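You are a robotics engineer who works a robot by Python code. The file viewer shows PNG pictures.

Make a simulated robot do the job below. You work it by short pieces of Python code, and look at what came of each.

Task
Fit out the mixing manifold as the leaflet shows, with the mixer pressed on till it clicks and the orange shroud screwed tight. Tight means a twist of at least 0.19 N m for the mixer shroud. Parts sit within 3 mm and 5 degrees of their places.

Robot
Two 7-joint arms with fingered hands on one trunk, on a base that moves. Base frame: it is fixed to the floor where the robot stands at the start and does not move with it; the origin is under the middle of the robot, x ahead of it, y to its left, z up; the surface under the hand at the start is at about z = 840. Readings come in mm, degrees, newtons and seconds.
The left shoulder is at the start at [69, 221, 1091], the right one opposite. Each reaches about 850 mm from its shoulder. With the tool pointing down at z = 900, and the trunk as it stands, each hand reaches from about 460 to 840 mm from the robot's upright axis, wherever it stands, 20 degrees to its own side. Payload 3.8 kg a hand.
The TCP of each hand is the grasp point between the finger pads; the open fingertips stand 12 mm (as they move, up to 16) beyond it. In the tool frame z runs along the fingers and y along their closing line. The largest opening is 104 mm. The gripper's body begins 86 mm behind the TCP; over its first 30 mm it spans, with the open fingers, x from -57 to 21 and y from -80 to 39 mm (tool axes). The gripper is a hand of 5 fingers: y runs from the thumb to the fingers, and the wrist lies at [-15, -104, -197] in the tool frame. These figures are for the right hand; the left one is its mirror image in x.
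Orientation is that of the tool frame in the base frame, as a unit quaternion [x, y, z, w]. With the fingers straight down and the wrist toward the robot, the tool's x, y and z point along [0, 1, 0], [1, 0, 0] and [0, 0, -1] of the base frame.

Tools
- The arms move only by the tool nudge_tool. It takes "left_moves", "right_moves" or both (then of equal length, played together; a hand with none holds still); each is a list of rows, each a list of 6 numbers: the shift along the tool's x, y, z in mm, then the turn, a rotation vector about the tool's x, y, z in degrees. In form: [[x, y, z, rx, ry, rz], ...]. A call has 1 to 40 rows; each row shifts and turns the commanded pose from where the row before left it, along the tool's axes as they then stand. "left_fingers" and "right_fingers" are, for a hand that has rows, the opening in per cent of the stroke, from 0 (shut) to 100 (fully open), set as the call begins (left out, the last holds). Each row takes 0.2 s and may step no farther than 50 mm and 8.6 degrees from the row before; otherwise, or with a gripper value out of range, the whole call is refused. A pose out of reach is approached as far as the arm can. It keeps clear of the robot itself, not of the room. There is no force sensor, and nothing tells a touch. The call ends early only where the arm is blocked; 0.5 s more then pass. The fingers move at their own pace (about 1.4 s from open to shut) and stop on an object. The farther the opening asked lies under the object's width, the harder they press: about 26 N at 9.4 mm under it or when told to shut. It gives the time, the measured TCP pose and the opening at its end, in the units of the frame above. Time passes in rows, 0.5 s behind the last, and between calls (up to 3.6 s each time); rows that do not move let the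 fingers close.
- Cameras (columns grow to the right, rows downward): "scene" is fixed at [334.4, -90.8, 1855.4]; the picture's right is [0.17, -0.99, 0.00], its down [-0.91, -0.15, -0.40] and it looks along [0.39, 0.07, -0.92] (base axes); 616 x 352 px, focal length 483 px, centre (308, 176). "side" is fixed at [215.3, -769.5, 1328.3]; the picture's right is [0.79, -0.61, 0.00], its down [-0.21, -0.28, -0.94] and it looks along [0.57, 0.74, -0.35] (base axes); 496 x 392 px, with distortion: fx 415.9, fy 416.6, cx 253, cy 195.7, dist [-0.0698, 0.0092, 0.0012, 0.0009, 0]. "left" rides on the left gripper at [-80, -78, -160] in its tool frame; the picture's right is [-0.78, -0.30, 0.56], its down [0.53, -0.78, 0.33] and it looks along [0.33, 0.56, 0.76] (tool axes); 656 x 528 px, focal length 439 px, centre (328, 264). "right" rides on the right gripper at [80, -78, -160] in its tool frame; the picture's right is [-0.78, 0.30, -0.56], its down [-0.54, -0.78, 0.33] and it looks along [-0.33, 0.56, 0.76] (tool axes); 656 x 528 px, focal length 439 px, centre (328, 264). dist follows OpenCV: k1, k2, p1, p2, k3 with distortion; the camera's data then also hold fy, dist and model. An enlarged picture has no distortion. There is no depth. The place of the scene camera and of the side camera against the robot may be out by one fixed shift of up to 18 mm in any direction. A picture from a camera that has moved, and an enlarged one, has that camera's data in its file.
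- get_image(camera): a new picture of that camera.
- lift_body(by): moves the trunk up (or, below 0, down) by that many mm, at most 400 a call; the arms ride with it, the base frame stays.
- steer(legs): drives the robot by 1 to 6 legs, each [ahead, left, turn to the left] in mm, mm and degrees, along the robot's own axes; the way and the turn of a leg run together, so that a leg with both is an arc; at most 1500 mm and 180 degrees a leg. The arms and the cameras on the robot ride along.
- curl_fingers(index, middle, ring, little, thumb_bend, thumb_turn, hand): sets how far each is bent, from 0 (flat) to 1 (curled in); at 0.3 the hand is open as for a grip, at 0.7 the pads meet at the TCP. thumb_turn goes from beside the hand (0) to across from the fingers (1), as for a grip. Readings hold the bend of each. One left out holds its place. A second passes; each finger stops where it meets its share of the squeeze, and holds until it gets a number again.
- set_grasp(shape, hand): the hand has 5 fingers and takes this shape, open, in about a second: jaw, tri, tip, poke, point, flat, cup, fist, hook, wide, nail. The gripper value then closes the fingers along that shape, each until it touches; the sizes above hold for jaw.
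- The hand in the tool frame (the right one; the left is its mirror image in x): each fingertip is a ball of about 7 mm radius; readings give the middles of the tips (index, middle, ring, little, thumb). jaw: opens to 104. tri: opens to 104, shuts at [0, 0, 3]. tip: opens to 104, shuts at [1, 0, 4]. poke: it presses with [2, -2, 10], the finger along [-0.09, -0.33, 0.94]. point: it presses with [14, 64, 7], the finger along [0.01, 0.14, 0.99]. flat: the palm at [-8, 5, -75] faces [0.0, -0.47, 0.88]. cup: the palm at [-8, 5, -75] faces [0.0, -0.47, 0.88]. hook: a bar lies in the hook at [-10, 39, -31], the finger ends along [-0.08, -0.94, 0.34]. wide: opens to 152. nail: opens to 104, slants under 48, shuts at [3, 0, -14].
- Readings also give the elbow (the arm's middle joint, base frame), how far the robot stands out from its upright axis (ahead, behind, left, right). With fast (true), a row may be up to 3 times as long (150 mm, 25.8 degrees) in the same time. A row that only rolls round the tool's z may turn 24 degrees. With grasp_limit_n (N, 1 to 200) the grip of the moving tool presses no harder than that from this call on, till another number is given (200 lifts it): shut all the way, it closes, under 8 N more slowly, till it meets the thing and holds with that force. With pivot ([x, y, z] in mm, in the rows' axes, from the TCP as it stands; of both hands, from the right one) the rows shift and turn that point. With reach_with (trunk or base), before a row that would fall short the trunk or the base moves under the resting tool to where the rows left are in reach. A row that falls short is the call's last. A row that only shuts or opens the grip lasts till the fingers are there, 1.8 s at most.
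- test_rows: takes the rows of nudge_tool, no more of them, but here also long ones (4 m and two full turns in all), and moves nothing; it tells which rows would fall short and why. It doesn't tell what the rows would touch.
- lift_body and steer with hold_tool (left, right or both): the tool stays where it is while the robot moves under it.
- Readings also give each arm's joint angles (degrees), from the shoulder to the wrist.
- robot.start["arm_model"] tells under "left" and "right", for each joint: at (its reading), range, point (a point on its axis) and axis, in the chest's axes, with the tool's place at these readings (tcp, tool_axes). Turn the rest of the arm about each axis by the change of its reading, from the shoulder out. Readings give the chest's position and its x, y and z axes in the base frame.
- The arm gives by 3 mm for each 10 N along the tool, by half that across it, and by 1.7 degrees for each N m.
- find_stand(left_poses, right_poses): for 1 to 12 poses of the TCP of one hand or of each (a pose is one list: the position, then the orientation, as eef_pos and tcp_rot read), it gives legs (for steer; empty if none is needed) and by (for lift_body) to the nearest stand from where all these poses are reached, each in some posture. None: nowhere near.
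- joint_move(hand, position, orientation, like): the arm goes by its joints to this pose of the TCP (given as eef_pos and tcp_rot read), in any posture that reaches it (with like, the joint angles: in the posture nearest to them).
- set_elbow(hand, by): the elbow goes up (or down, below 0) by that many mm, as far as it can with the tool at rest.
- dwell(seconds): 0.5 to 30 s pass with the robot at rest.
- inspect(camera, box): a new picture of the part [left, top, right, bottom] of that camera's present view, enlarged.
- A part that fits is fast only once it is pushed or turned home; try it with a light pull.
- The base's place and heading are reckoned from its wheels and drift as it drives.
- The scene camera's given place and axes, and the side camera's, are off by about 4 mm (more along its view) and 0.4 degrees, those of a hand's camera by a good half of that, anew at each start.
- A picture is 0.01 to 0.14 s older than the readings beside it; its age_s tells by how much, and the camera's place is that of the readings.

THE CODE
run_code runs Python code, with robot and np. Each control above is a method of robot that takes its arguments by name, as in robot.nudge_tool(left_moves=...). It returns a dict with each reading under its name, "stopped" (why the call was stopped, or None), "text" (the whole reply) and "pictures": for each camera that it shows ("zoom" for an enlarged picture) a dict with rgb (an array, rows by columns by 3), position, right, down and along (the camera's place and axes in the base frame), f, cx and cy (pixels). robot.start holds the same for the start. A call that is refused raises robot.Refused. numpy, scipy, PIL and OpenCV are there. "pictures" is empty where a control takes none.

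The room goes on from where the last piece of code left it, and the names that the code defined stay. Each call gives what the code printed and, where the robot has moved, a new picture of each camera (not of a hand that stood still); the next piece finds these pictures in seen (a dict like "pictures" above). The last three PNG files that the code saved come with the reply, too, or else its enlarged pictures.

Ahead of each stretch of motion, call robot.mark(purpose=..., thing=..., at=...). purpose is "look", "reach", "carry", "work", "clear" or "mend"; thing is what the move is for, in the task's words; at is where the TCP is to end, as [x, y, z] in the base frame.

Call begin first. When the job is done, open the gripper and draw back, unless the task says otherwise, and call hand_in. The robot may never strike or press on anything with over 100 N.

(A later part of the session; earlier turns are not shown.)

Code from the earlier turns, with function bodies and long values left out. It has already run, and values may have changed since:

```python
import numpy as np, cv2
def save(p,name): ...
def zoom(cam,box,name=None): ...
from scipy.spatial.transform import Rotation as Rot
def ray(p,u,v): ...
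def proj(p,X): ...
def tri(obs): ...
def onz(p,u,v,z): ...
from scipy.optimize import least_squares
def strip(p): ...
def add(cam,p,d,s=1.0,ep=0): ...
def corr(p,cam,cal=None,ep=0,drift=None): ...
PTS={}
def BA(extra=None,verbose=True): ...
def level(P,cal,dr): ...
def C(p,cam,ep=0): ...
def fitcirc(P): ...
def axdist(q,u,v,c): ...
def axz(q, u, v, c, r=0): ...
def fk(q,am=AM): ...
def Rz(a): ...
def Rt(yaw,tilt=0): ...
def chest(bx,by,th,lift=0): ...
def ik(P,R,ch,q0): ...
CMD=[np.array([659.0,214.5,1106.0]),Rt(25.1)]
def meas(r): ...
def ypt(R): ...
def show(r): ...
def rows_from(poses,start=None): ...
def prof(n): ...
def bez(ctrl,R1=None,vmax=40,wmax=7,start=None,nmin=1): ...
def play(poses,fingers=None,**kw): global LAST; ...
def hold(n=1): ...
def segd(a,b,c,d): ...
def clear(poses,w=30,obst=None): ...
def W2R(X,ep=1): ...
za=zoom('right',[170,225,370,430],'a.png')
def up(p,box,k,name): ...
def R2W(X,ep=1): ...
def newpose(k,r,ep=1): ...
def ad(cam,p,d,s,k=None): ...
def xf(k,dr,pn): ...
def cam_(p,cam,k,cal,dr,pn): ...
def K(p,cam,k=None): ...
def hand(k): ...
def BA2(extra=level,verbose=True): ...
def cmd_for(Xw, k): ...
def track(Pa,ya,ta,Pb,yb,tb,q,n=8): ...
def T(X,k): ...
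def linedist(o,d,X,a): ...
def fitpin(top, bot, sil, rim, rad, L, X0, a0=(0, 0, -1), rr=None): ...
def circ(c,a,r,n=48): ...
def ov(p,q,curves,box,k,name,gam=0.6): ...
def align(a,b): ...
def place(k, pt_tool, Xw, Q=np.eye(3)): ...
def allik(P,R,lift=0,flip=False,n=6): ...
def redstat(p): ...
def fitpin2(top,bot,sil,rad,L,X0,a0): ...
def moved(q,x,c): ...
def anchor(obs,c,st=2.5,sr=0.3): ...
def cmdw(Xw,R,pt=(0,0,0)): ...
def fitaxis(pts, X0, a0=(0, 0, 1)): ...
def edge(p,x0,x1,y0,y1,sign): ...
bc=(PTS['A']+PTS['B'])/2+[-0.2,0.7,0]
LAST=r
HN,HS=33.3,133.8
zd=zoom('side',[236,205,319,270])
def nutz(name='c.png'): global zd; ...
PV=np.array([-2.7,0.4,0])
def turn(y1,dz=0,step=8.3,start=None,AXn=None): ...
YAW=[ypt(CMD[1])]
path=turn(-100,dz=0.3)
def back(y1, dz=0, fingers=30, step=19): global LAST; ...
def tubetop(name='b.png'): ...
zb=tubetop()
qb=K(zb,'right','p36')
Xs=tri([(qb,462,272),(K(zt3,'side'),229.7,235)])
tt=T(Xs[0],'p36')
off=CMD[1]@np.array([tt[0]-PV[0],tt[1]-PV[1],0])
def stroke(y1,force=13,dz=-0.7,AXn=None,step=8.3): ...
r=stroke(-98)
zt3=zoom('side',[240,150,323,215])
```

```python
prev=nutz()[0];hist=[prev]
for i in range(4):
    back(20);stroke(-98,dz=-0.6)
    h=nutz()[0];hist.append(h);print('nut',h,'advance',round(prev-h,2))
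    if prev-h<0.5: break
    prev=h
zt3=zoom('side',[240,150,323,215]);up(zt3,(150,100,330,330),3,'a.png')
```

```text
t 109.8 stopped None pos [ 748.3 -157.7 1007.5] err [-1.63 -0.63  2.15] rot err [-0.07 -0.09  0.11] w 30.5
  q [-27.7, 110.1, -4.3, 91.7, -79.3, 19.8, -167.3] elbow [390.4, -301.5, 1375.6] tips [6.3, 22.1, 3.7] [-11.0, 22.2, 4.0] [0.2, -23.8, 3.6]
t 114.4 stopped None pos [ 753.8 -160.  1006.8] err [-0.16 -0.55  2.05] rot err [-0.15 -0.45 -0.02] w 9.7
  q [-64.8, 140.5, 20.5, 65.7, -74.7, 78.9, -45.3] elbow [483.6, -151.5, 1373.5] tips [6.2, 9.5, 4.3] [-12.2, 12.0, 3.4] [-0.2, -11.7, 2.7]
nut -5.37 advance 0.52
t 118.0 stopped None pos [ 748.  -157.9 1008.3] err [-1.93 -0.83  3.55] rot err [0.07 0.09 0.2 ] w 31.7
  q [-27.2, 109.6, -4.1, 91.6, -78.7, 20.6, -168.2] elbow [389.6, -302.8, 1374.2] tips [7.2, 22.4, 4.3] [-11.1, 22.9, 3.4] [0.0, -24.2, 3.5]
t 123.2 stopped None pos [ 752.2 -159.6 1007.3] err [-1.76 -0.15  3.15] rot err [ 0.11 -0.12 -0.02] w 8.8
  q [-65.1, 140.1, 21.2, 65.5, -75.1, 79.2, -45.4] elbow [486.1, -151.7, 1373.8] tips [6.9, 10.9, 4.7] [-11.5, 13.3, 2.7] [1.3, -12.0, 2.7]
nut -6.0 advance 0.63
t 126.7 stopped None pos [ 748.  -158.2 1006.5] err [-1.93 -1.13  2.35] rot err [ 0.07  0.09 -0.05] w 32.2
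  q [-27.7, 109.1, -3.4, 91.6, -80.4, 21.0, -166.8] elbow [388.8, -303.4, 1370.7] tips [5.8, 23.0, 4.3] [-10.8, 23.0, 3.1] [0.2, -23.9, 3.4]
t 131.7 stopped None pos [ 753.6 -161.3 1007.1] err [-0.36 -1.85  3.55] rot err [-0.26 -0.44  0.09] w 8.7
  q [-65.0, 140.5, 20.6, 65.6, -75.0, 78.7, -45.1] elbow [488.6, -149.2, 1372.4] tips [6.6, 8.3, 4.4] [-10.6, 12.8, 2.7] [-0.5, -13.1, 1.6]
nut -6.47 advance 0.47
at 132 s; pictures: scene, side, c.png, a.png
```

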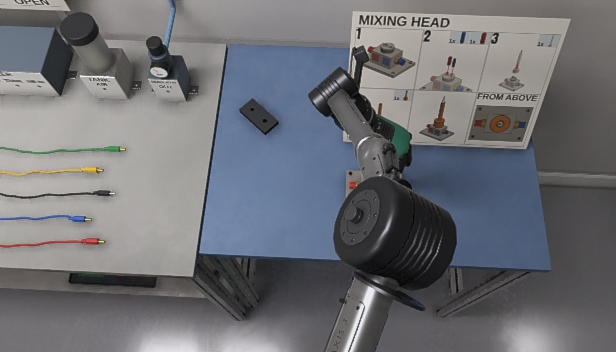

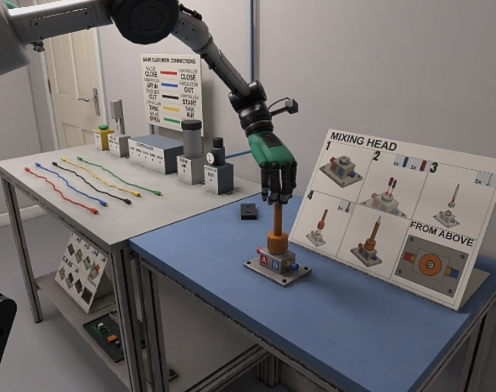

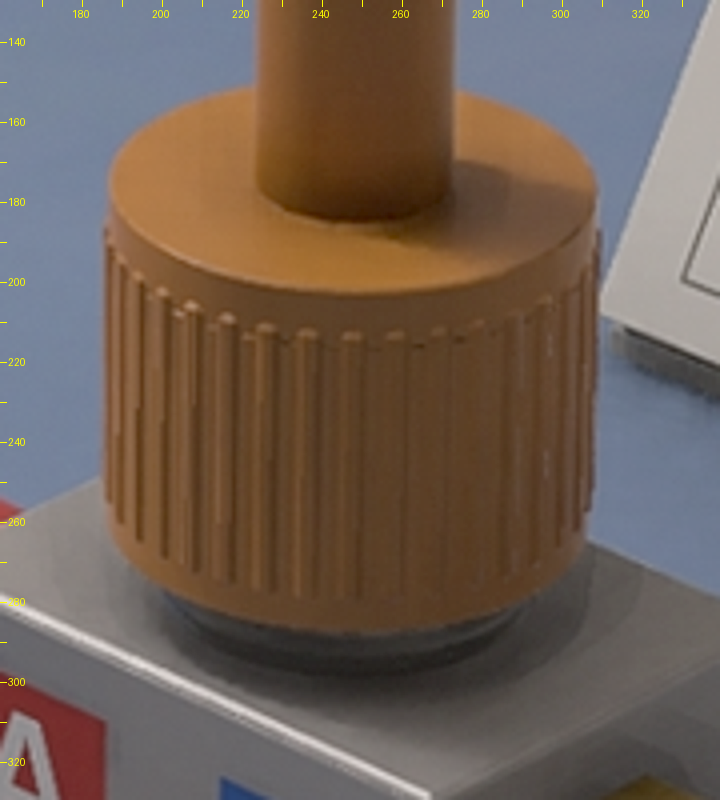

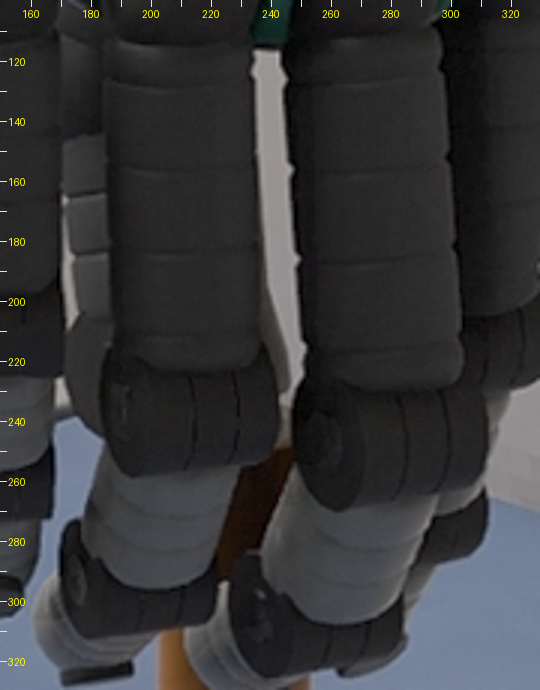

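```python
def nuth(p):
    # mean height of the nut's upper front edge along its arc
    g=np.asarray(p['rgb']).astype(float)[...,0];q=K(p,'side');y0=edge(p,236,256,172,215,-1);zs_=[]
    for x in range(212,284,2):
        yc=y0-26*(1-np.sqrt(1-((x-247.8)/61.5)**2));a0=int(round(yc))-3
        col=g[a0:a0+8,x-1:x+2].mean(1);d=np.clip(-np.diff(col),0,None)**2
        zs_.append(axz(q,x,a0+0.5+(d*np.arange(7)).sum()/d.sum(),bc,21.6))
    return round(float(np.median(zs_))-HN-bc[2],3)
def ribphase(p):
    g=np.asarray(p['rgb']).astype(float)[...,0];y0=edge(p,236,256,172,215,-1)
    xs=np.arange(196,262);th=np.degrees(np.arcsin((xs-247.2)/61.5));v=np.array([g[int(y0+22-26*(1-np.cos(np.radians(t)))):int(y0+55-26*(1-np.cos(np.radians(t)))),x].mean() for x,t in zip(xs,th)])
    v=(v-np.polyval(np.polyfit(th,v,3),th))*np.hanning(len(v))
    return round(float(np.degrees(np.angle((v*np.exp(-1j*np.radians(th*36))).sum()))/36)%10,2)
def stroke(y1,force=13,dz=-0.7,AXn=None,step=8.3,wait=2):
    path=hold(wait)+turn(y1,dz=dz,AXn=AXn,step=step)
    t=robot.test_rows(right_moves=rows_from(path))['text'];assert t.startswith('every row'),t
    r=play(path,fingers=0,grasp_limit_n=force);YAW[0]=y1;return r
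prev=nuth(zd);print(prev,ribphase(zd))
for i in range(3):
    back(20)
    if i==0: zw=zoom('side',[225,110,345,205],'b.png')
    stroke(-98,force=15,dz=-0.5)
    nutz();h=nuth(zd);print('nut',h,'advance',round(prev-h,2),'rib',ribphase(zd))
    if prev-h<0.42: break
    prev=h
zt3=zoom('side',[240,150,323,215]);up(zt3,(150,100,330,330),3,'a.png')
```

```text
-6.532 2.64
t 135.2 stopped None pos [ 748.5 -156.9 1008.1] err [-1.43  0.17  4.55] rot err [0.   0.   0.04] w 31.8
  q [-27.5, 110.4, -4.7, 91.6, -78.0, 19.7, -168.3] elbow [389.3, -303.2, 1376.4] tips [6.0, 23.5, 4.1] [-11.1, 22.0, 2.6] [0.2, -23.8, 3.3]
t 140.4 stopped None pos [ 752.7 -159.7 1007.5] err [-1.26 -0.25  4.45] rot err [-0.12 -0.11 -0.02] w 7.8
  q [-65.3, 140.1, 21.2, 65.5, -75.2, 79.1, -45.2] elbow [483.4, -152.4, 1369.0] tips [6.7, 11.0, 4.7] [-11.3, 11.5, 3.9] [0.1, -12.8, 3.2]
nut -7.212 advance 0.68 rib 2.11
t 144.8 stopped None pos [ 749.2 -160.1 1007.6] err [-0.73 -3.03  4.55] rot err [-0.07 -0.09  0.04] w 30.1
  q [-27.6, 109.6, -4.0, 91.5, -79.5, 20.3, -167.6] elbow [388.4, -302.2, 1374.2] tips [6.3, 23.6, 3.5] [-11.1, 22.8, 3.6] [0.2, -24.4, 2.8]
t 149.5 stopped None pos [ 751.8 -160.1 1006.5] err [-2.16 -0.65  3.95] rot err [-0.23  0.02  0.32] w 6.9
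  q [-65.4, 139.8, 21.6, 65.6, -75.8, 79.3, -45.4] elbow [483.5, -154.1, 1372.2] tips [6.4, 10.1, 4.8] [-10.6, 10.8, 2.9] [1.6, -13.2, 3.6]
nut -7.732 advance 0.52 rib 6.84
t 153.1 stopped None pos [ 747.3 -159.2 1007.4] err [-2.63 -2.13  4.85] rot err [0.16 0.03 0.11] w 32.0
  q [-27.1, 108.9, -4.0, 91.5, -79.7, 20.9, -167.9] elbow [384.8, -304.4, 1370.7] tips [6.6, 22.6, 3.5] [-10.8, 23.0, 2.9] [1.2, -24.0, 3.1]
t 158.2 stopped None pos [ 750.8 -160.4 1006.6] err [-3.16 -0.95  4.55] rot err [-0.13 -0.22 -0.02] w 11.6
  q [-64.8, 140.4, 20.3, 66.0, -74.7, 78.7, -45.1] elbow [483.9, -148.4, 1372.3] tips [6.2, 12.3, 2.9] [-11.0, 11.4, 2.8] [-0.9, -13.4, 2.1]
nut -8.324 advance 0.59 rib 0.76
at 158 s; pictures: scene, side, b.png, c.png, a.png
```

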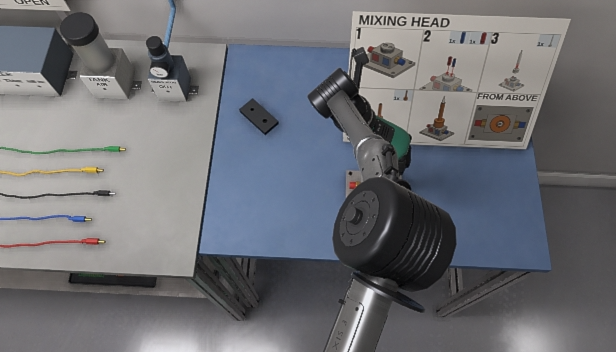

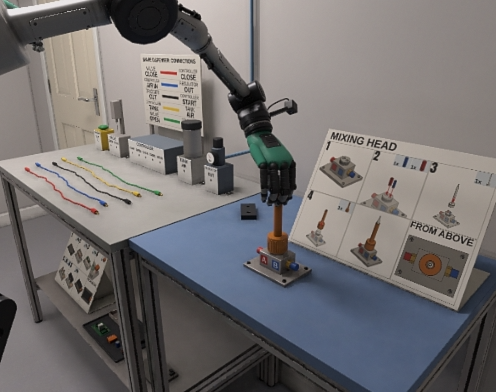

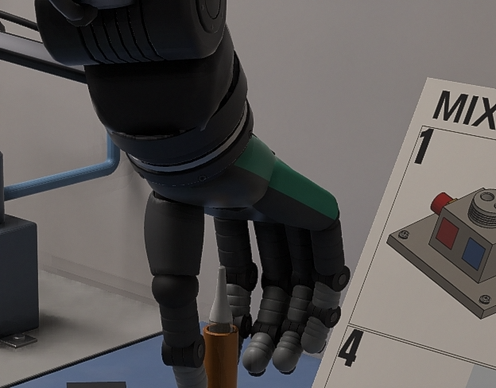

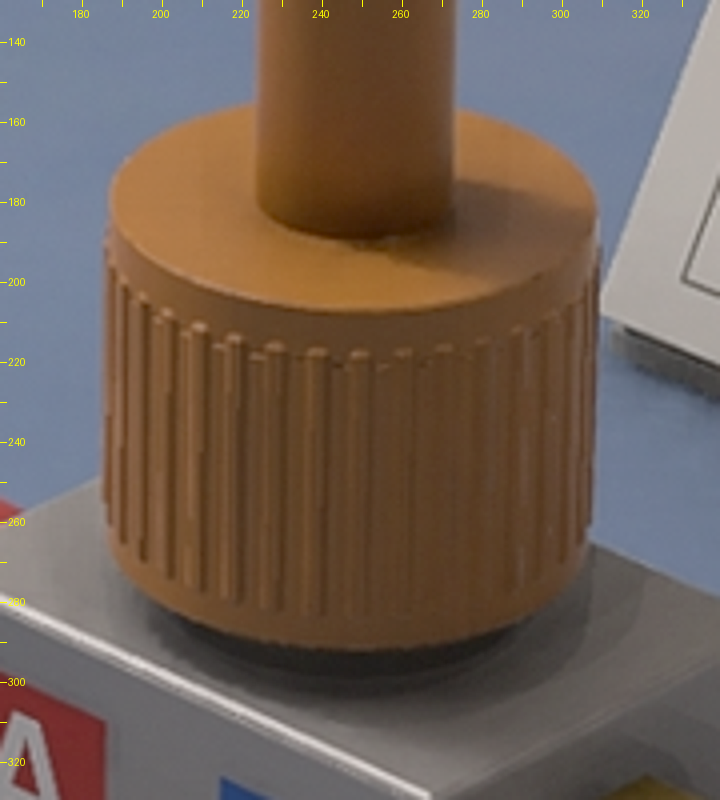

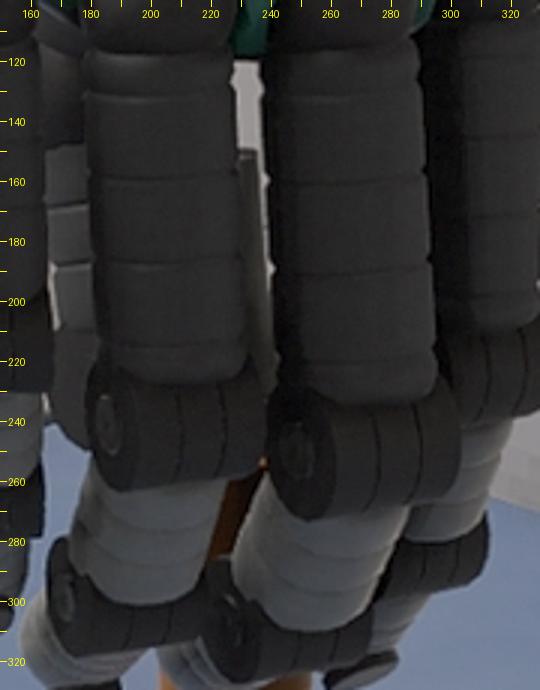

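```python
def snap():
    return robot.get_image(camera='right')['pictures']['right']
ref=snap();newpose('pref',LAST);qref=K(ref,'right','pref');save(ref,'b.png')
g0=cv2.cvtColor(np.asarray(ref['rgb']).astype(np.uint8),cv2.COLOR_RGB2GRAY)
mask=np.zeros_like(g0);mask[5:150,325:650]=255;mask[20:190,5:75]=255;mask[280:492,100:182]=255;mask[425:495,100:250]=255
fp=cv2.goodFeaturesToTrack(g0,120,0.01,7,mask=mask).reshape(-1,2)
Ln=np.cross(PTS['L2']-PTS['L1'],PTS['L3']-PTS['L1'])
def depthpt(u,v):
    o,d=ray(qref,u,v)
    if v<160 and u>300: return onz(qref,u,v,840) if (u<385 and v>100) else o+d*1300
    if u<80 and v<200: return o+d*((PTS['L1']-o)@Ln)/(d@Ln)
    return onz(qref,u,v,851)
FX=np.array([depthpt(u,v) for u,v in fp]);print(len(fp))
def twist(p):
    g=cv2.cvtColor(np.asarray(p['rgb']).astype(np.uint8),cv2.COLOR_RGB2GRAY)
    f1,st,er=cv2.calcOpticalFlowPyrLK(g0,g,fp.reshape(-1,1,2).astype(np.float32),None,winSize=(15,15),maxLevel=2)
    ok=st.ravel()==1;f1=f1.reshape(-1,2);c=np.array([bc[0],bc[1],1007.])
    s=least_squares(lambda x:(proj(moved(qref,x,c),FX[ok])-f1[ok]).ravel(),np.zeros(6),loss='soft_l1',f_scale=0.2)
    return s.x,round(float(np.median(np.abs(s.fun))),2)
print(twist(snap()))
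prev=nuth(zd)
back(20);stroke(-98,force=15,dz=-0.5)
nutz();h=nuth(zd);print('nut',h,'advance',round(prev-h,2),'rib',ribphase(zd),'twist',twist(snap()))
```

```text
120
(array([ 0.01, -0.03, -0.04,  0.  ,  0.  , -0.  ]), 0.05)
t 161.7 stopped None pos [ 747.  -159.8 1007.9] err [-2.93 -2.73  5.85] rot err [-0.09  0.07  0.2 ] w 30.3
  q [-27.2, 109.8, -4.7, 91.4, -78.0, 20.2, -169.1] elbow [389.8, -301.0, 1376.2] tips [6.0, 22.1, 3.6] [-11.7, 22.6, 3.3] [-0.3, -24.5, 2.8]
t 166.8 stopped None pos [ 750.3 -159.9 1007.6] err [-3.66 -0.45  6.05] rot err [ 0.11 -0.12  0.09] w 6.3
  q [-64.4, 140.1, 20.3, 66.2, -74.8, 78.7, -45.4] elbow [484.3, -152.8, 1373.9] tips [6.8, 10.8, 4.2] [-12.1, 9.8, 4.0] [1.6, -12.4, 3.3]
nut -8.855 advance 0.53 rib 0.88 twist (array([ 0.3 , -0.73,  0.5 , -0.13,  0.1 ,  0.69]), 0.13)
at 167 s; pictures: scene, right, side, b.png, c.png
```

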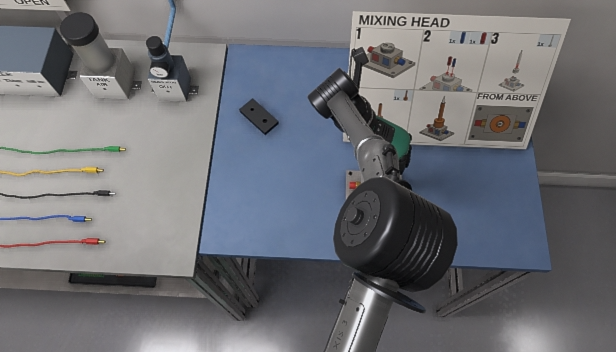

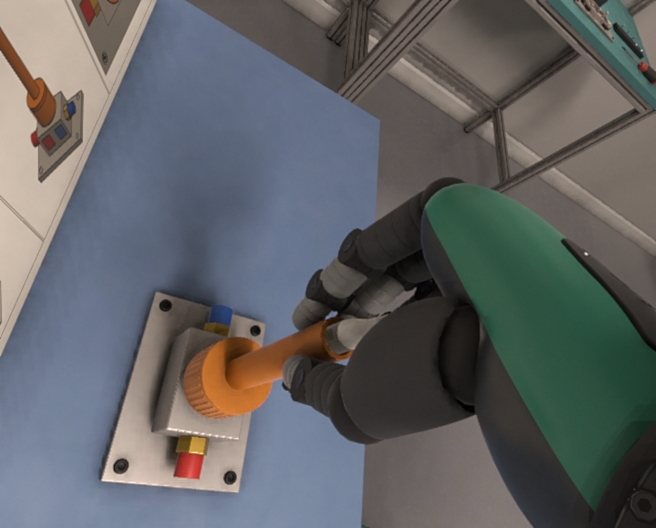

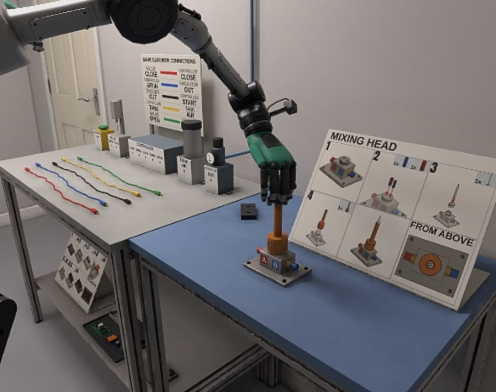

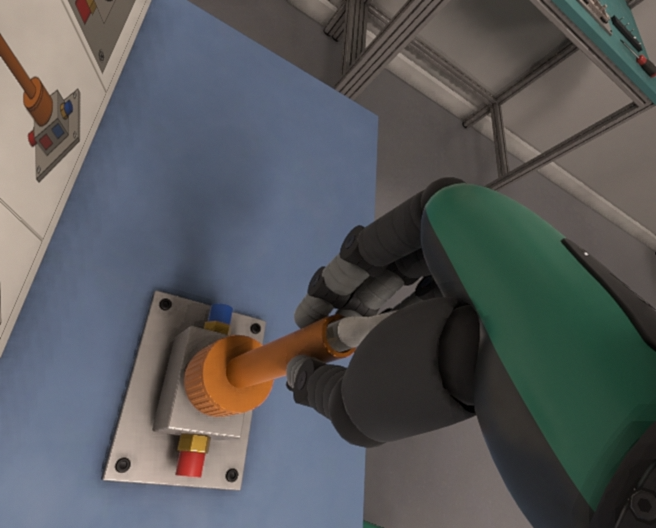

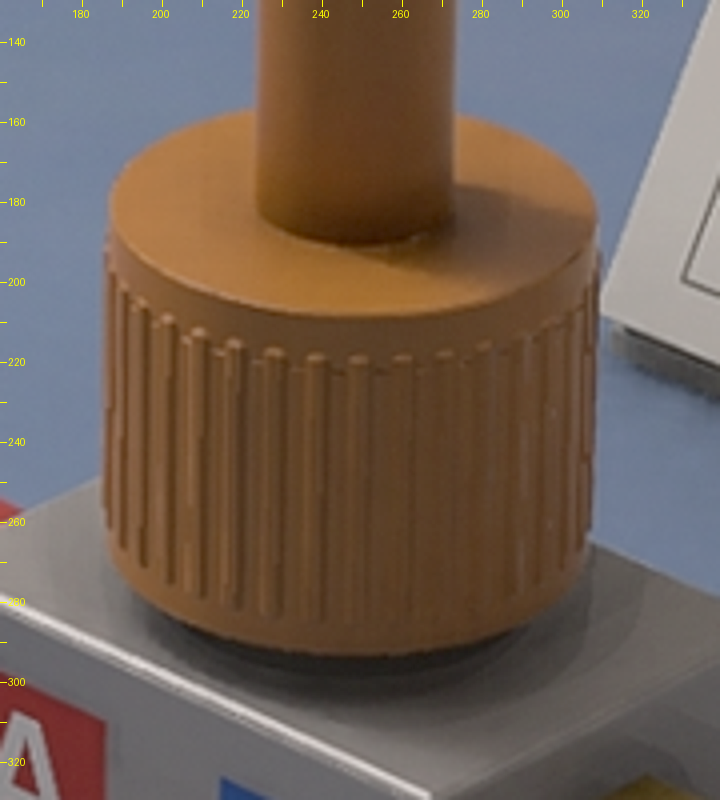

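```python
t0=twist(snap())
r=play(hold(1),fingers=30)
t1=twist(snap());print(t0,t1,t1[0]-t0[0])
nutz();print(nuth(zd),ribphase(zd))
```

```text
t 168.8 stopped None pos [ 751.7 -162.9 1007.5] err [-2.26 -3.45  5.95] rot err [ 0.11 -0.01 -0.02] w 31.6
  q [-64.4, 140.1, 20.2, 65.9, -74.5, 78.7, -45.8] elbow [482.4, -152.5, 1373.2] tips [6.1, 22.0, 3.9] [-11.6, 23.4, 3.7] [-0.1, -24.4, 2.6]
(array([ 0.23, -0.76,  0.31, -0.15,  0.09,  0.69]), 0.09) (array([ 1.01, -3.84,  0.99,  0.54,  0.2 , -0.16]), 0.22) [ 0.78 -3.08  0.67  0.69  0.11 -0.85]
-8.842 1.97
at 169 s; pictures: scene, right, side, c.png
```

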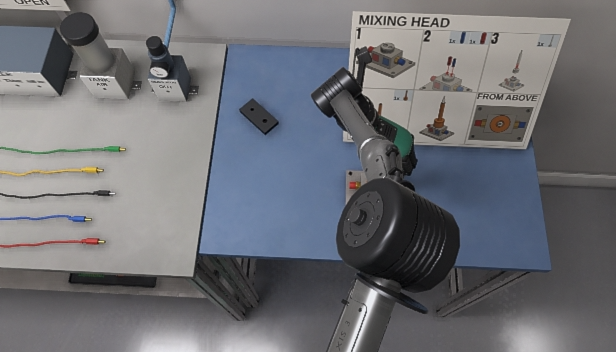

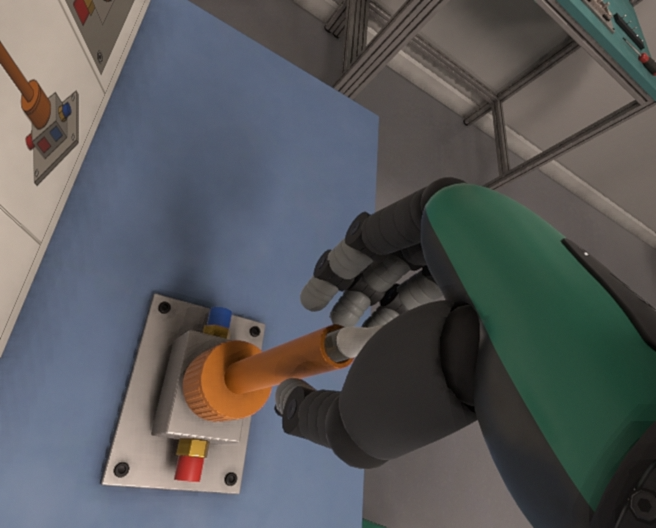

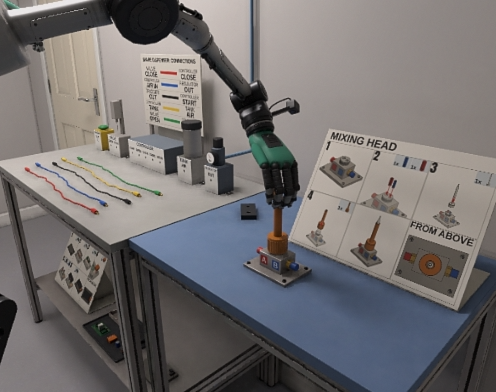

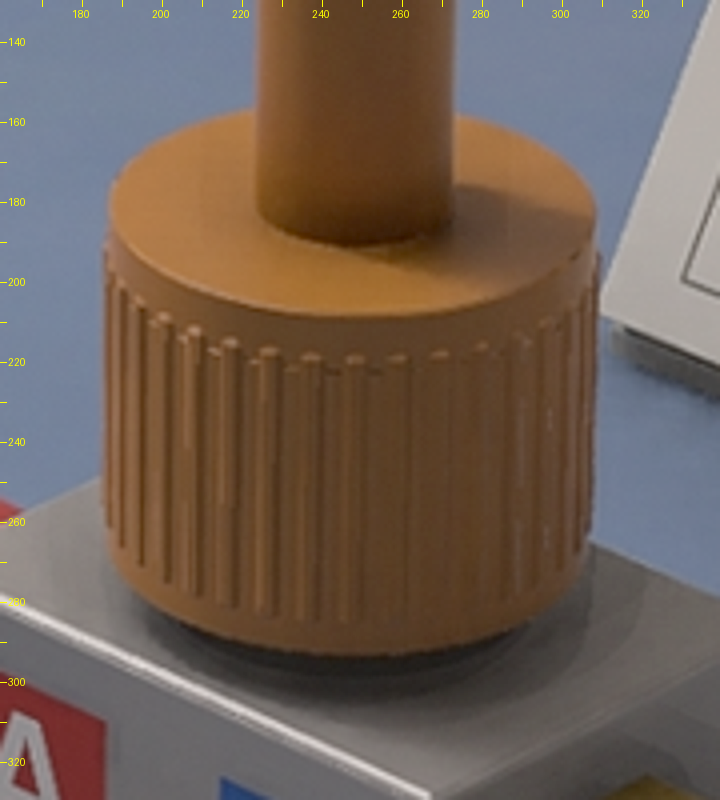

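```python
def rows_from(poses,start=None):
    # rows in tenths, with the rounding carried forward so that nothing accumulates
    P,R=start or CMD;rows=[]
    for Pn,Rn in poses:
        row=np.round(np.r_[R.T@(Pn-P),np.degrees(Rot.from_matrix(R.T@Rn).as_rotvec())],1)
        rows.append([float(x) for x in row]);P=P+R@row[:3];R=R@Rot.from_rotvec(np.radians(row[3:])).as_matrix()
    rows_from.end=(P,R);return rows
def play(poses,fingers=None,**kw):
    global LAST
    rows=rows_from(poses);end=rows_from.end
    if fingers is not None: kw['right_fingers']=fingers
    r=robot.nudge_tool(right_moves=rows,**kw);CMD[0],CMD[1]=end[0].copy(),end[1].copy();LAST=r;show(r);return r
newpose('p40',LAST)
zb=zoom('right',[170,290,390,466],'b.png')
zb2=zoom('right',[280,300,390,388],'a.png')
zt3=zoom('side',[240,150,323,215]);up(zt3,(150,100,330,380),3,'c.png')
```

```text
at 169 s; pictures: b.png, a.png, c.png
```

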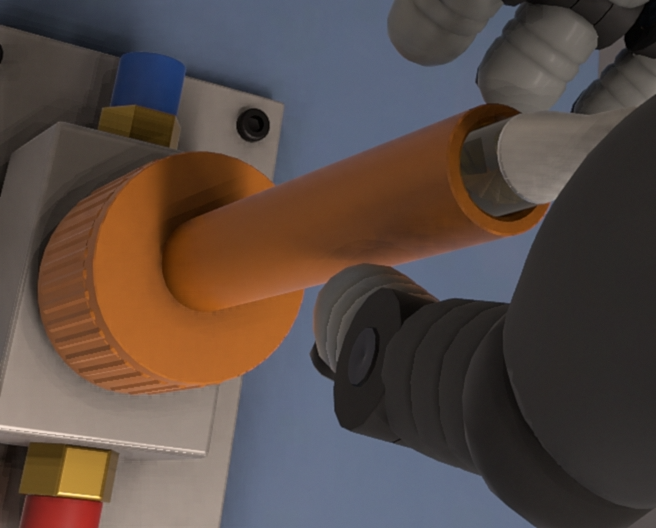

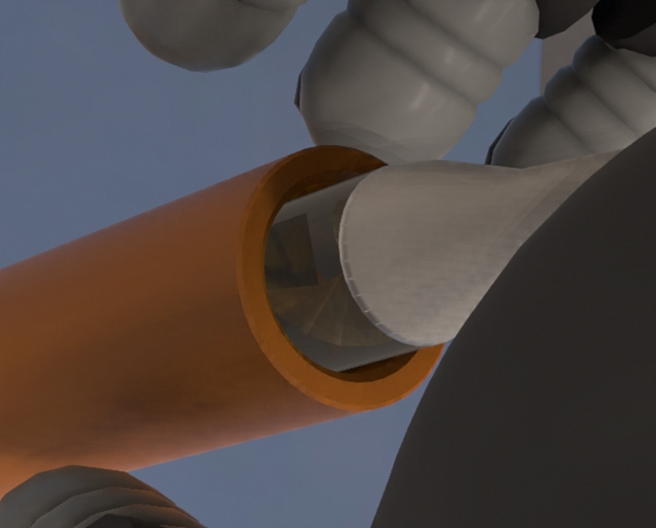

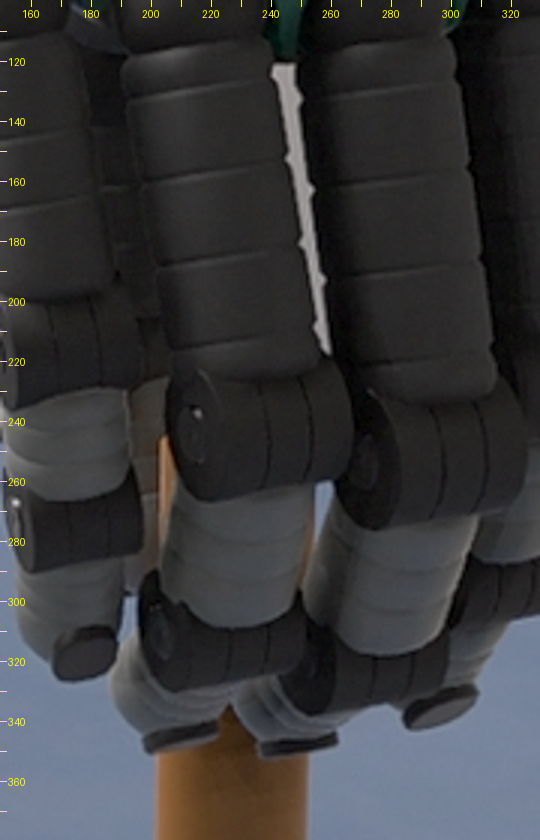

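```python
ztop=bc[2]+nuth(zd)+HS
qb2=K(zb2,'right','p40');Xs=onz(qb2,341,278.5,ztop);tt=T(Xs,'p40');print(ztop,tt,'world',Xs-bc)
off=CMD[1]@np.array([tt[0]-PV[0],tt[1]-PV[1],0]);print('offset',off)
AXn=(CMD[0]+CMD[1]@PV+off)[:2]
def back2(y1,AXn=None,dz=0,fingers=30):
    path=turn(y1,dz=dz,AXn=AXn,step=8.4)
    r=play(path,fingers=fingers);YAW[0]=y1;return r
# first shift on to the axis with the start of the roll, then the quick pure roll
first=[(CMD[0]+off*0.5+[0,0,-0.7],CMD[1]),(CMD[0]+off+[0,0,-1.5],CMD[1])]
rows=rows_from(first);Pe,Re=rows_from.end
du=np.diff(np.r_[0,np.round(prof(9)*118,1)])
rows+=[[0,0,0,0,0,float(-round(d,1))] for d in du];print(du)
r=robot.nudge_tool(right_moves=rows,right_fingers=30,pivot=[float(v) for v in PV])
c=Pe+Re@PV;CMD[1]=Rz(118)@Re;CMD[0]=c-CMD[1]@PV;YAW[0]=20;LAST=r;show(r)
newpose('p41',r)
zb2=zoom('right',[280,300,390,388],'a.png')
zt3=zoom('side',[240,150,323,215]);up(zt3,(150,100,330,380),3,'c.png')
```

```text
1022.6669163681343 [ -3.95  -6.54 -15.15] world [ -0.28   4.24 124.96]
offset [-0.27  7.05  0.  ]
[ 5.1 12.4 18.3 18.3 18.2 18.3 15.2  9.2  3. ]
t 171.4 stopped None pos [ 747.2 -154.7 1006.3] err [-2.5  -4.63  6.25] rot err [ 0.    0.   -0.05] w 31.6
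  q [-29.6, 111.8, -4.0, 91.8, -78.3, 18.5, -166.3] elbow [392.8, -298.1, 1381.5] tips [6.1, 22.0, 3.9] [-11.6, 23.4, 3.7] [-0.1, -24.4, 2.6]
at 171 s; pictures: scene, right, side, a.png, c.png
```

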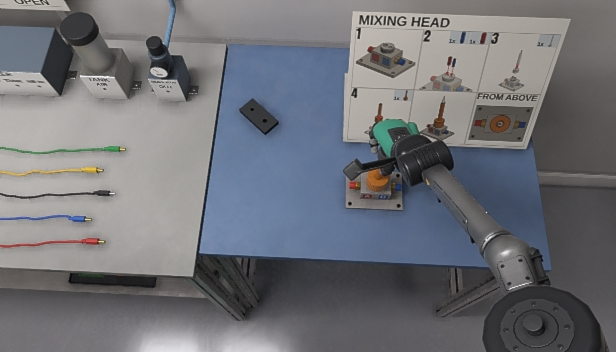

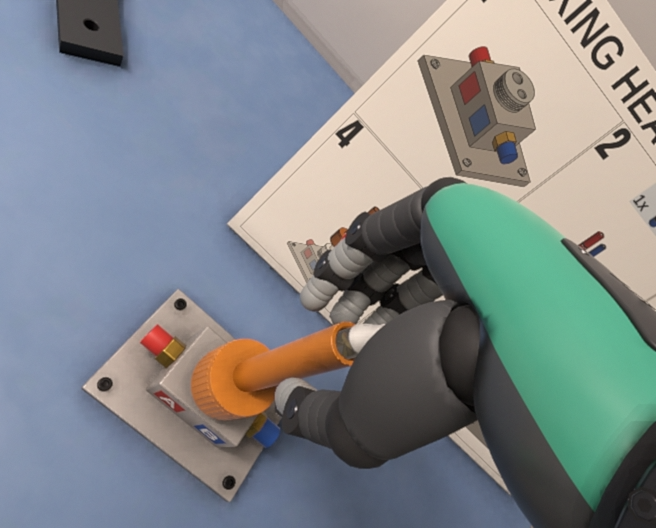

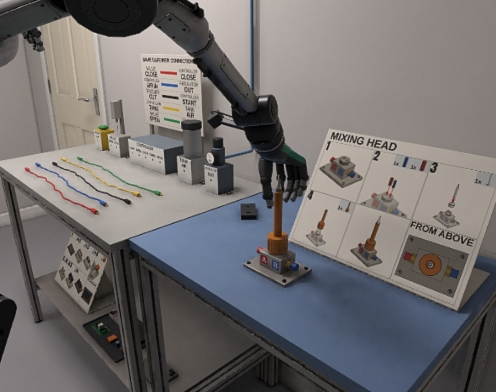

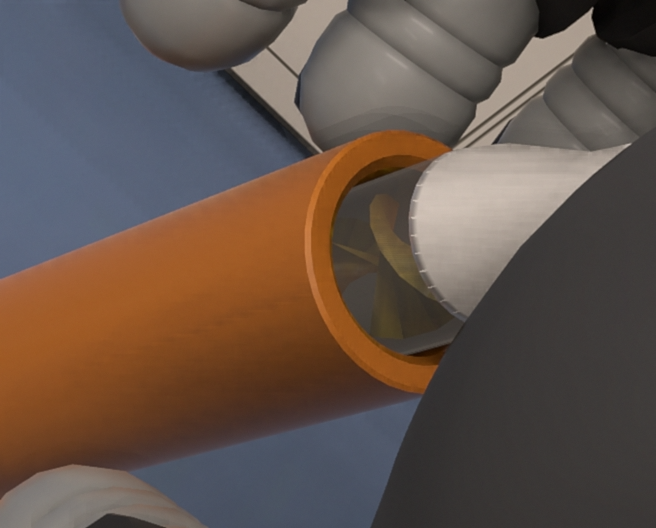

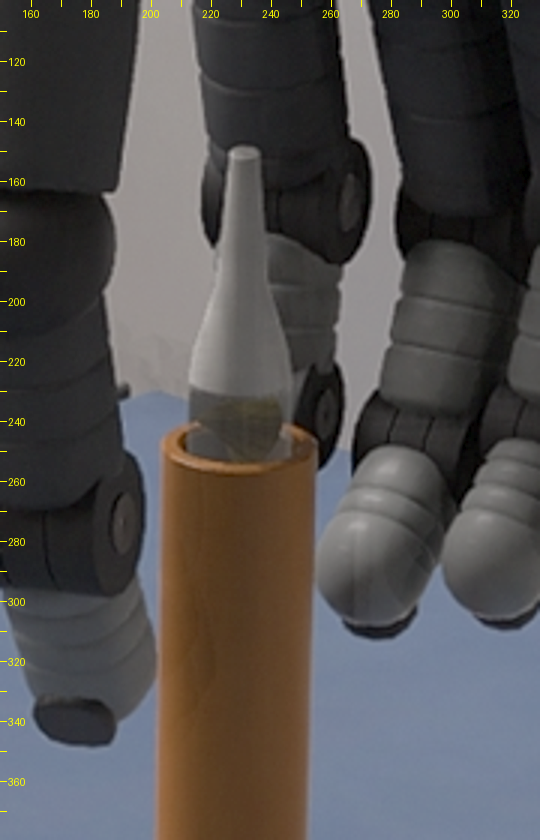

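```python
# camera fixed in the tool frame, taken from a pose where the calibration holds
q_=K(za,'right','p2');P_,R_=hand('p2')
CT=dict(position=R_.T@(q_['position']-P_),right=R_.T@q_['right'],down=R_.T@q_['down'],along=R_.T@q_['along'])
def intool(p): o=dict(CT);o.update(f=p['f'],cx=p['cx'],cy=p['cy']);return o
Ph,Rh=hand('p41');zt_=-(ztop-Ph[2])
print('now',onz(intool(zb2),410,263,zt_),' far end before',onz(intool(zb2),341,278.5,-15.2))
Xs=tri([(K(zb2,'right','p41'),410,263),(K(zt3,'side'),229.5,248)]);print(Xs,Xs[0]-bc,T(Xs[0],'p41'))
```

```text
now [ -6.05   0.22 -16.37]  far end before [ -1.92  -2.94 -15.2 ]
(array([ 748.88, -163.79, 1021.97]), [0.4, 0.4]) [  0.67   0.8  124.26] [ -5.2    0.74 -15.67]
at 171 s; pictures: none, as the robot has not moved
```

```python
r=play([(CMD[0]+np.array([1.0,-2.7,0])*f,CMD[1]) for f in (0.55,1.0)],fingers=30)
nutz();print('before',nuth(zd),ribphase(zd))
zb2=zoom('right',[280,300,390,388],'a.png')
AXn=(CMD[0]+CMD[1]@PV)[:2]+[0.15,-0.35]
r=stroke(-15,force=15,dz=-0.2,AXn=AXn,step=6,wait=3)
nutz();print('after',nuth(zd),ribphase(zd))
newpose('p42',r);s_load=snap()
```

```text
t 172.2 stopped None pos [ 748.7 -155.1 1005.3] err [-1.99 -2.31  5.25] rot err [ 0.07  0.09 -0.05] w 31.6
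  q [-29.3, 111.1, -3.8, 91.4, -78.0, 19.0, -167.3] elbow [393.0, -299.2, 1379.8] tips [6.1, 22.0, 3.9] [-11.6, 23.4, 3.7] [-0.1, -24.4, 2.6]
before -8.845 1.97
t 175.7 stopped None pos [ 752.5 -154.9 1005.6] err [ 0.02 -2.04  5.75] rot err [ 0.1  -0.5   0.46] w 4.6
  q [-35.8, 122.6, -1.5, 97.5, -116.9, 32.9, -89.6] elbow [417.6, -254.4, 1410.4] tips [5.7, 4.1, 3.9] [-12.1, 10.7, 4.6] [2.4, -7.7, 1.5]
after -9.043 3.22
at 176 s; pictures: scene, right, side, a.png, c.png
```

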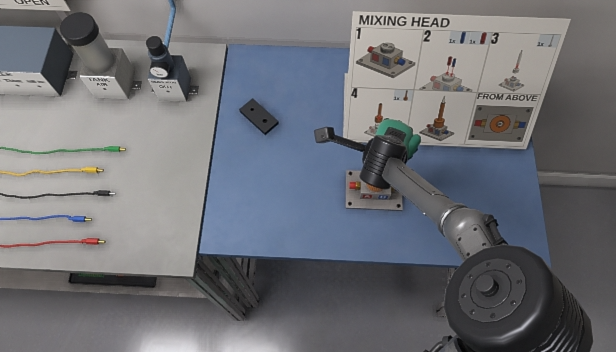

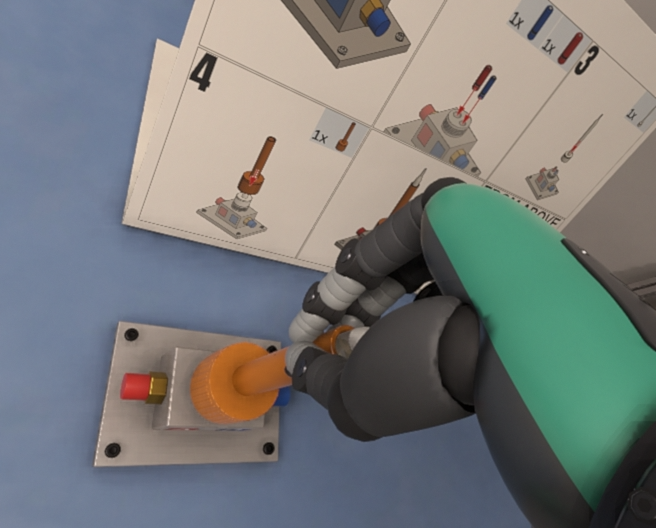

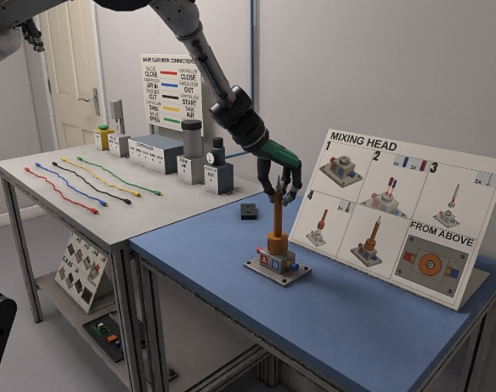

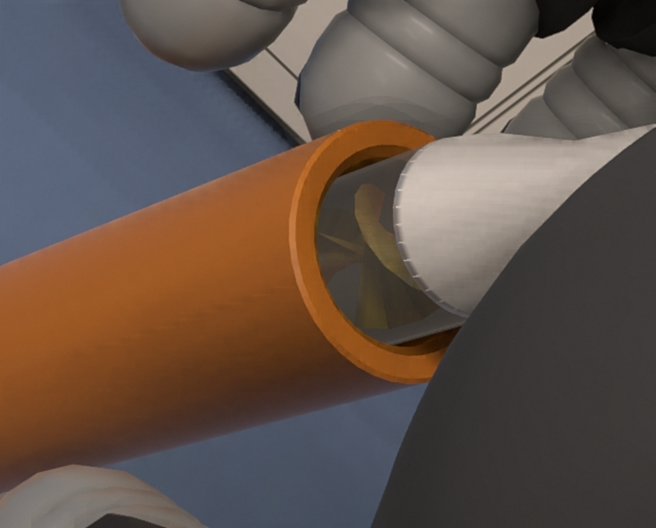

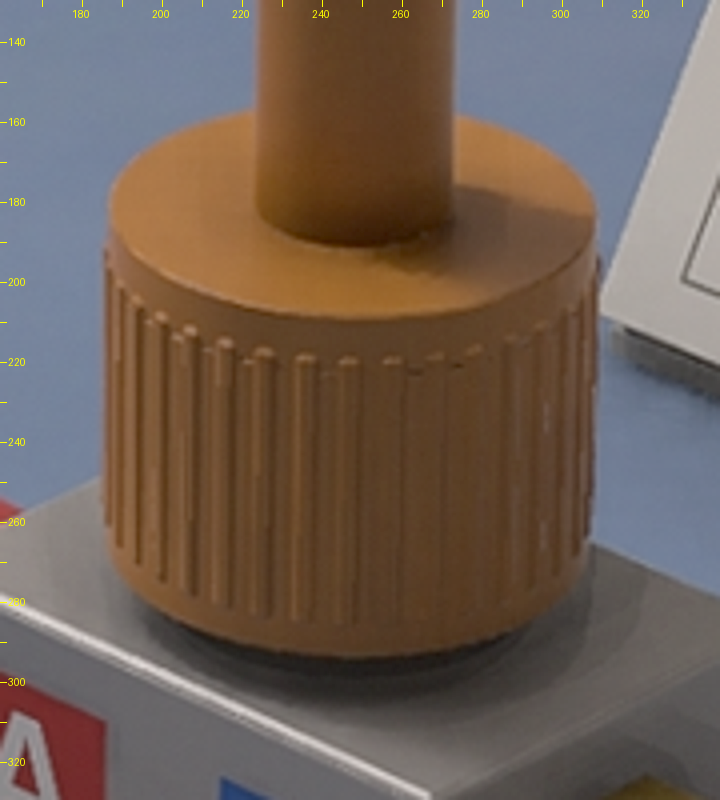

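```python
def gray(p): return cv2.cvtColor(np.asarray(p['rgb']).astype(np.uint8),cv2.COLOR_RGB2GRAY)
def handmask(p):
    m=np.full((528,656),255,np.uint8)
    cv2.fillPoly(m,[np.array([(255,395),(285,290),(320,215),(400,170),(470,160),(580,220),(656,300),(656,528),(440,528),(330,490),(255,440)])],0)
    cv2.fillPoly(m,[np.array([(170,340),(240,320),(350,300),(360,380),(240,435),(175,425)])],0);return m
def spring(pa,pb,k):
    # motion of the hand from picture a to picture b, from points on the leaflet and the manifold
    qa=K(pa,'right',k);ga,gb=gray(pa),gray(pb)
    f=cv2.goodFeaturesToTrack(ga,250,0.01,6,mask=handmask(pa)).reshape(-1,2);X=[];keep=[]
    e1=PTS['L2']-PTS['L1'];e2=PTS['L3']-PTS['L1']
    for i,(u,v) in enumerate(f):
        o,d=ray(qa,u,v);Y=o+d*((PTS['L1']-o)@Ln)/(d@Ln);ab=np.linalg.lstsq(np.c_[e1,e2],Y-PTS['L1'],rcond=None)[0]
        if (Y-o)@d>0 and -0.01<ab[0]<1.01 and -0.01<ab[1]<0.99: X.append(Y);keep.append(i);continue
        Y=onz(qa,u,v,848)
        if np.linalg.norm((Y-bc)[:2])<80 and np.linalg.norm((Y-bc)[:2])>58: X.append(Y);keep.append(i)
    f=f[keep];X=np.array(X)
    f1,st,er=cv2.calcOpticalFlowPyrLK(ga,gb,f.reshape(-1,1,2).astype(np.float32),None,winSize=(15,15),maxLevel=2)
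    ok=st.ravel()==1;f1=f1.reshape(-1,2);c=hand(k)[0]
    s=least_squares(lambda x:(proj(moved(qa,x,c),X[ok])-f1[ok]).ravel(),np.zeros(6),loss='soft_l1',f_scale=0.2)
    sd=np.sqrt(np.diag(np.linalg.inv(s.jac.T@s.jac)))*0.15
    print('shift',s.x[:3],'turn',s.x[3:],'+-',sd[3:],'n',ok.sum(),'med res',np.median(np.abs(s.fun)).round(2));return s.x
qa_=np.array(LAST['right_joint angles'])
r=play(hold(1),fingers=30);newpose('p43',r)
s_free=snap();spring(s_load,s_free,'p42')
qb_=np.array(r['right_joint angles']);cR=np.array(r['chest axes']).T
pa_,Ra_,_=fk(qa_);pb_,Rb_,_=fk(qb_);print('by joints',cR@(pb_-pa_),cR@np.degrees(Rot.from_matrix(Rb_@Ra_.T).as_rotvec()))
nutz();print('nut',nuth(zd),ribphase(zd))
zb2=zoom('right',[280,300,390,388],'a.png')
zt3=zoom('side',[240,150,323,215]);up(zt3,(150,100,330,380),3,'b.png')
```

```text
t 177.2 stopped None pos [ 750.4 -156.2 1004.7] err [-2.08 -3.34  4.85] rot err [ 0.07 -0.09  0.05] w 30.0
  q [-35.6, 122.4, -1.6, 97.5, -116.5, 33.1, -90.1] elbow [419.2, -258.3, 1411.9] tips [6.3, 22.9, 4.9] [-11.2, 23.7, 4.2] [-0.2, -23.9, 2.6]
shift [-1.76 -2.43 -0.35] turn [-0.06  0.33 -0.39] +- [0.01 0.02 0.01] n 217 med res 0.11
by joints [-0.89 -1.34 -0.2 ] [-0.03  0.23 -0.15]
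nut -8.992 3.48
at 177 s; pictures: scene, right, side, c.png, a.png, b.png
```

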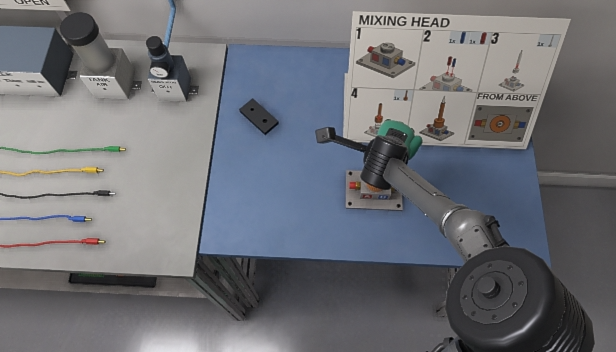

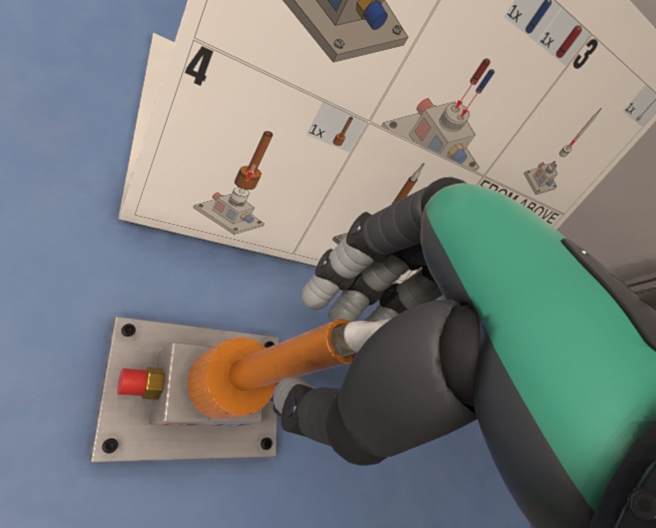

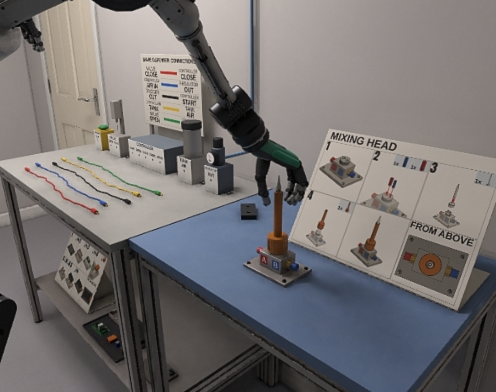

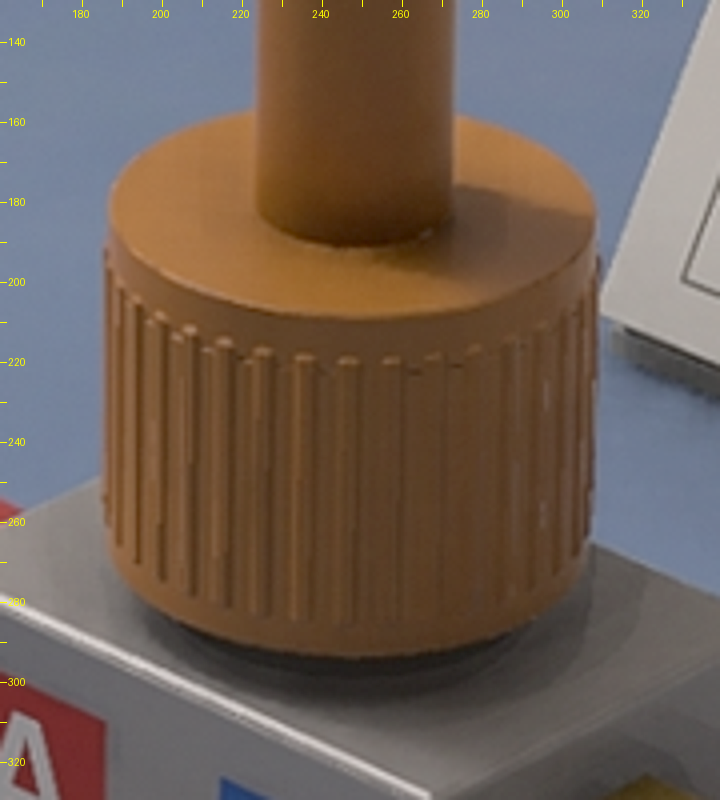

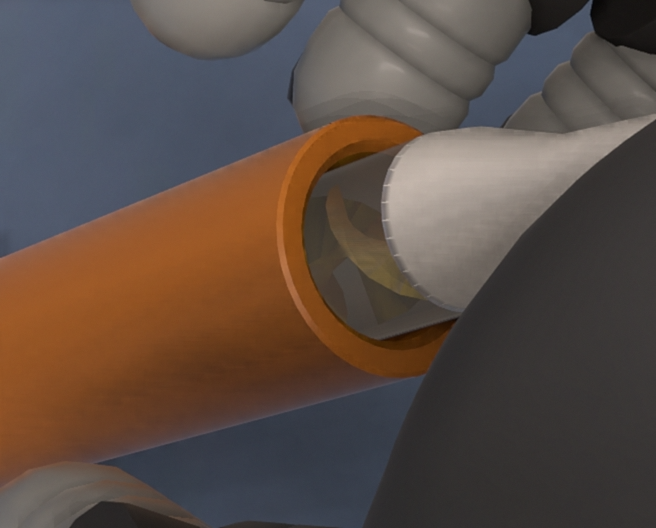

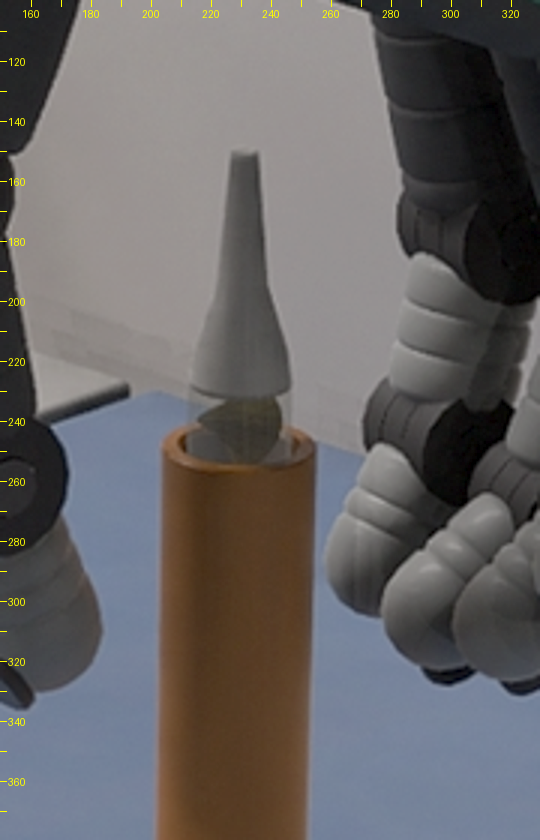

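```python
Ph,Rh=hand('p43');ztop=bc[2]+nuth(zd)+HS
tt=onz(intool(zb2),381,246,-(ztop-Ph[2])+0.5);print(tt)
PVn=np.array([-1.6,0.0,0])
off=CMD[1]@np.array([tt[0]-PVn[0],tt[1]-PVn[1],0]);print(off);PV=PVn
r=play([(CMD[0]+off,CMD[1])],fingers=30)
prev=nuth(zd);ph0=ribphase(zd)
AXn=(CMD[0]+CMD[1]@PV)[:2]+[0.3,-0.5]
r=stroke(-98,force=11,dz=-0.4,AXn=AXn,wait=2)
nutz();print('nut',nuth(zd),'advance',round(prev-nuth(zd),2),'rib',ph0,ribphase(zd))
print(r['right_fingertips'])
```

```text
[ -2.92  -0.36 -17.32]
[-0.69 -1.18  0.  ]
t 177.6 stopped None pos [ 749.1 -156.5 1005.7] err [-2.66 -2.49  5.85] rot err [ 0.07 -0.09  0.05] w 30.2
  q [-35.5, 122.3, -1.7, 97.7, -116.7, 33.2, -89.9] elbow [419.2, -258.3, 1411.9] tips [6.3, 22.9, 4.9] [-11.2, 23.7, 4.2] [-0.2, -23.9, 2.6]
t 181.6 stopped None pos [ 752.5 -159.  1004.3] err [-0.73 -2.69  4.85] rot err [-0.12 -0.11 -0.26] w 8.2
  q [-65.3, 140.8, 20.3, 65.5, -74.3, 78.6, -44.9] elbow [484.7, -149.7, 1375.2] tips [5.9, 10.8, 4.1] [-11.4, 11.6, 4.2] [1.4, -11.8, 2.7]
nut -9.482 advance 0.49 rib 3.48 0.01
[[5.9, 10.8, 4.1], [-11.4, 11.6, 4.2], [-28.0, 5.7, -0.2], [-42.9, 6.8, -12.2], [1.4, -11.8, 2.7]]
at 182 s; pictures: scene, right, side, c.png
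```

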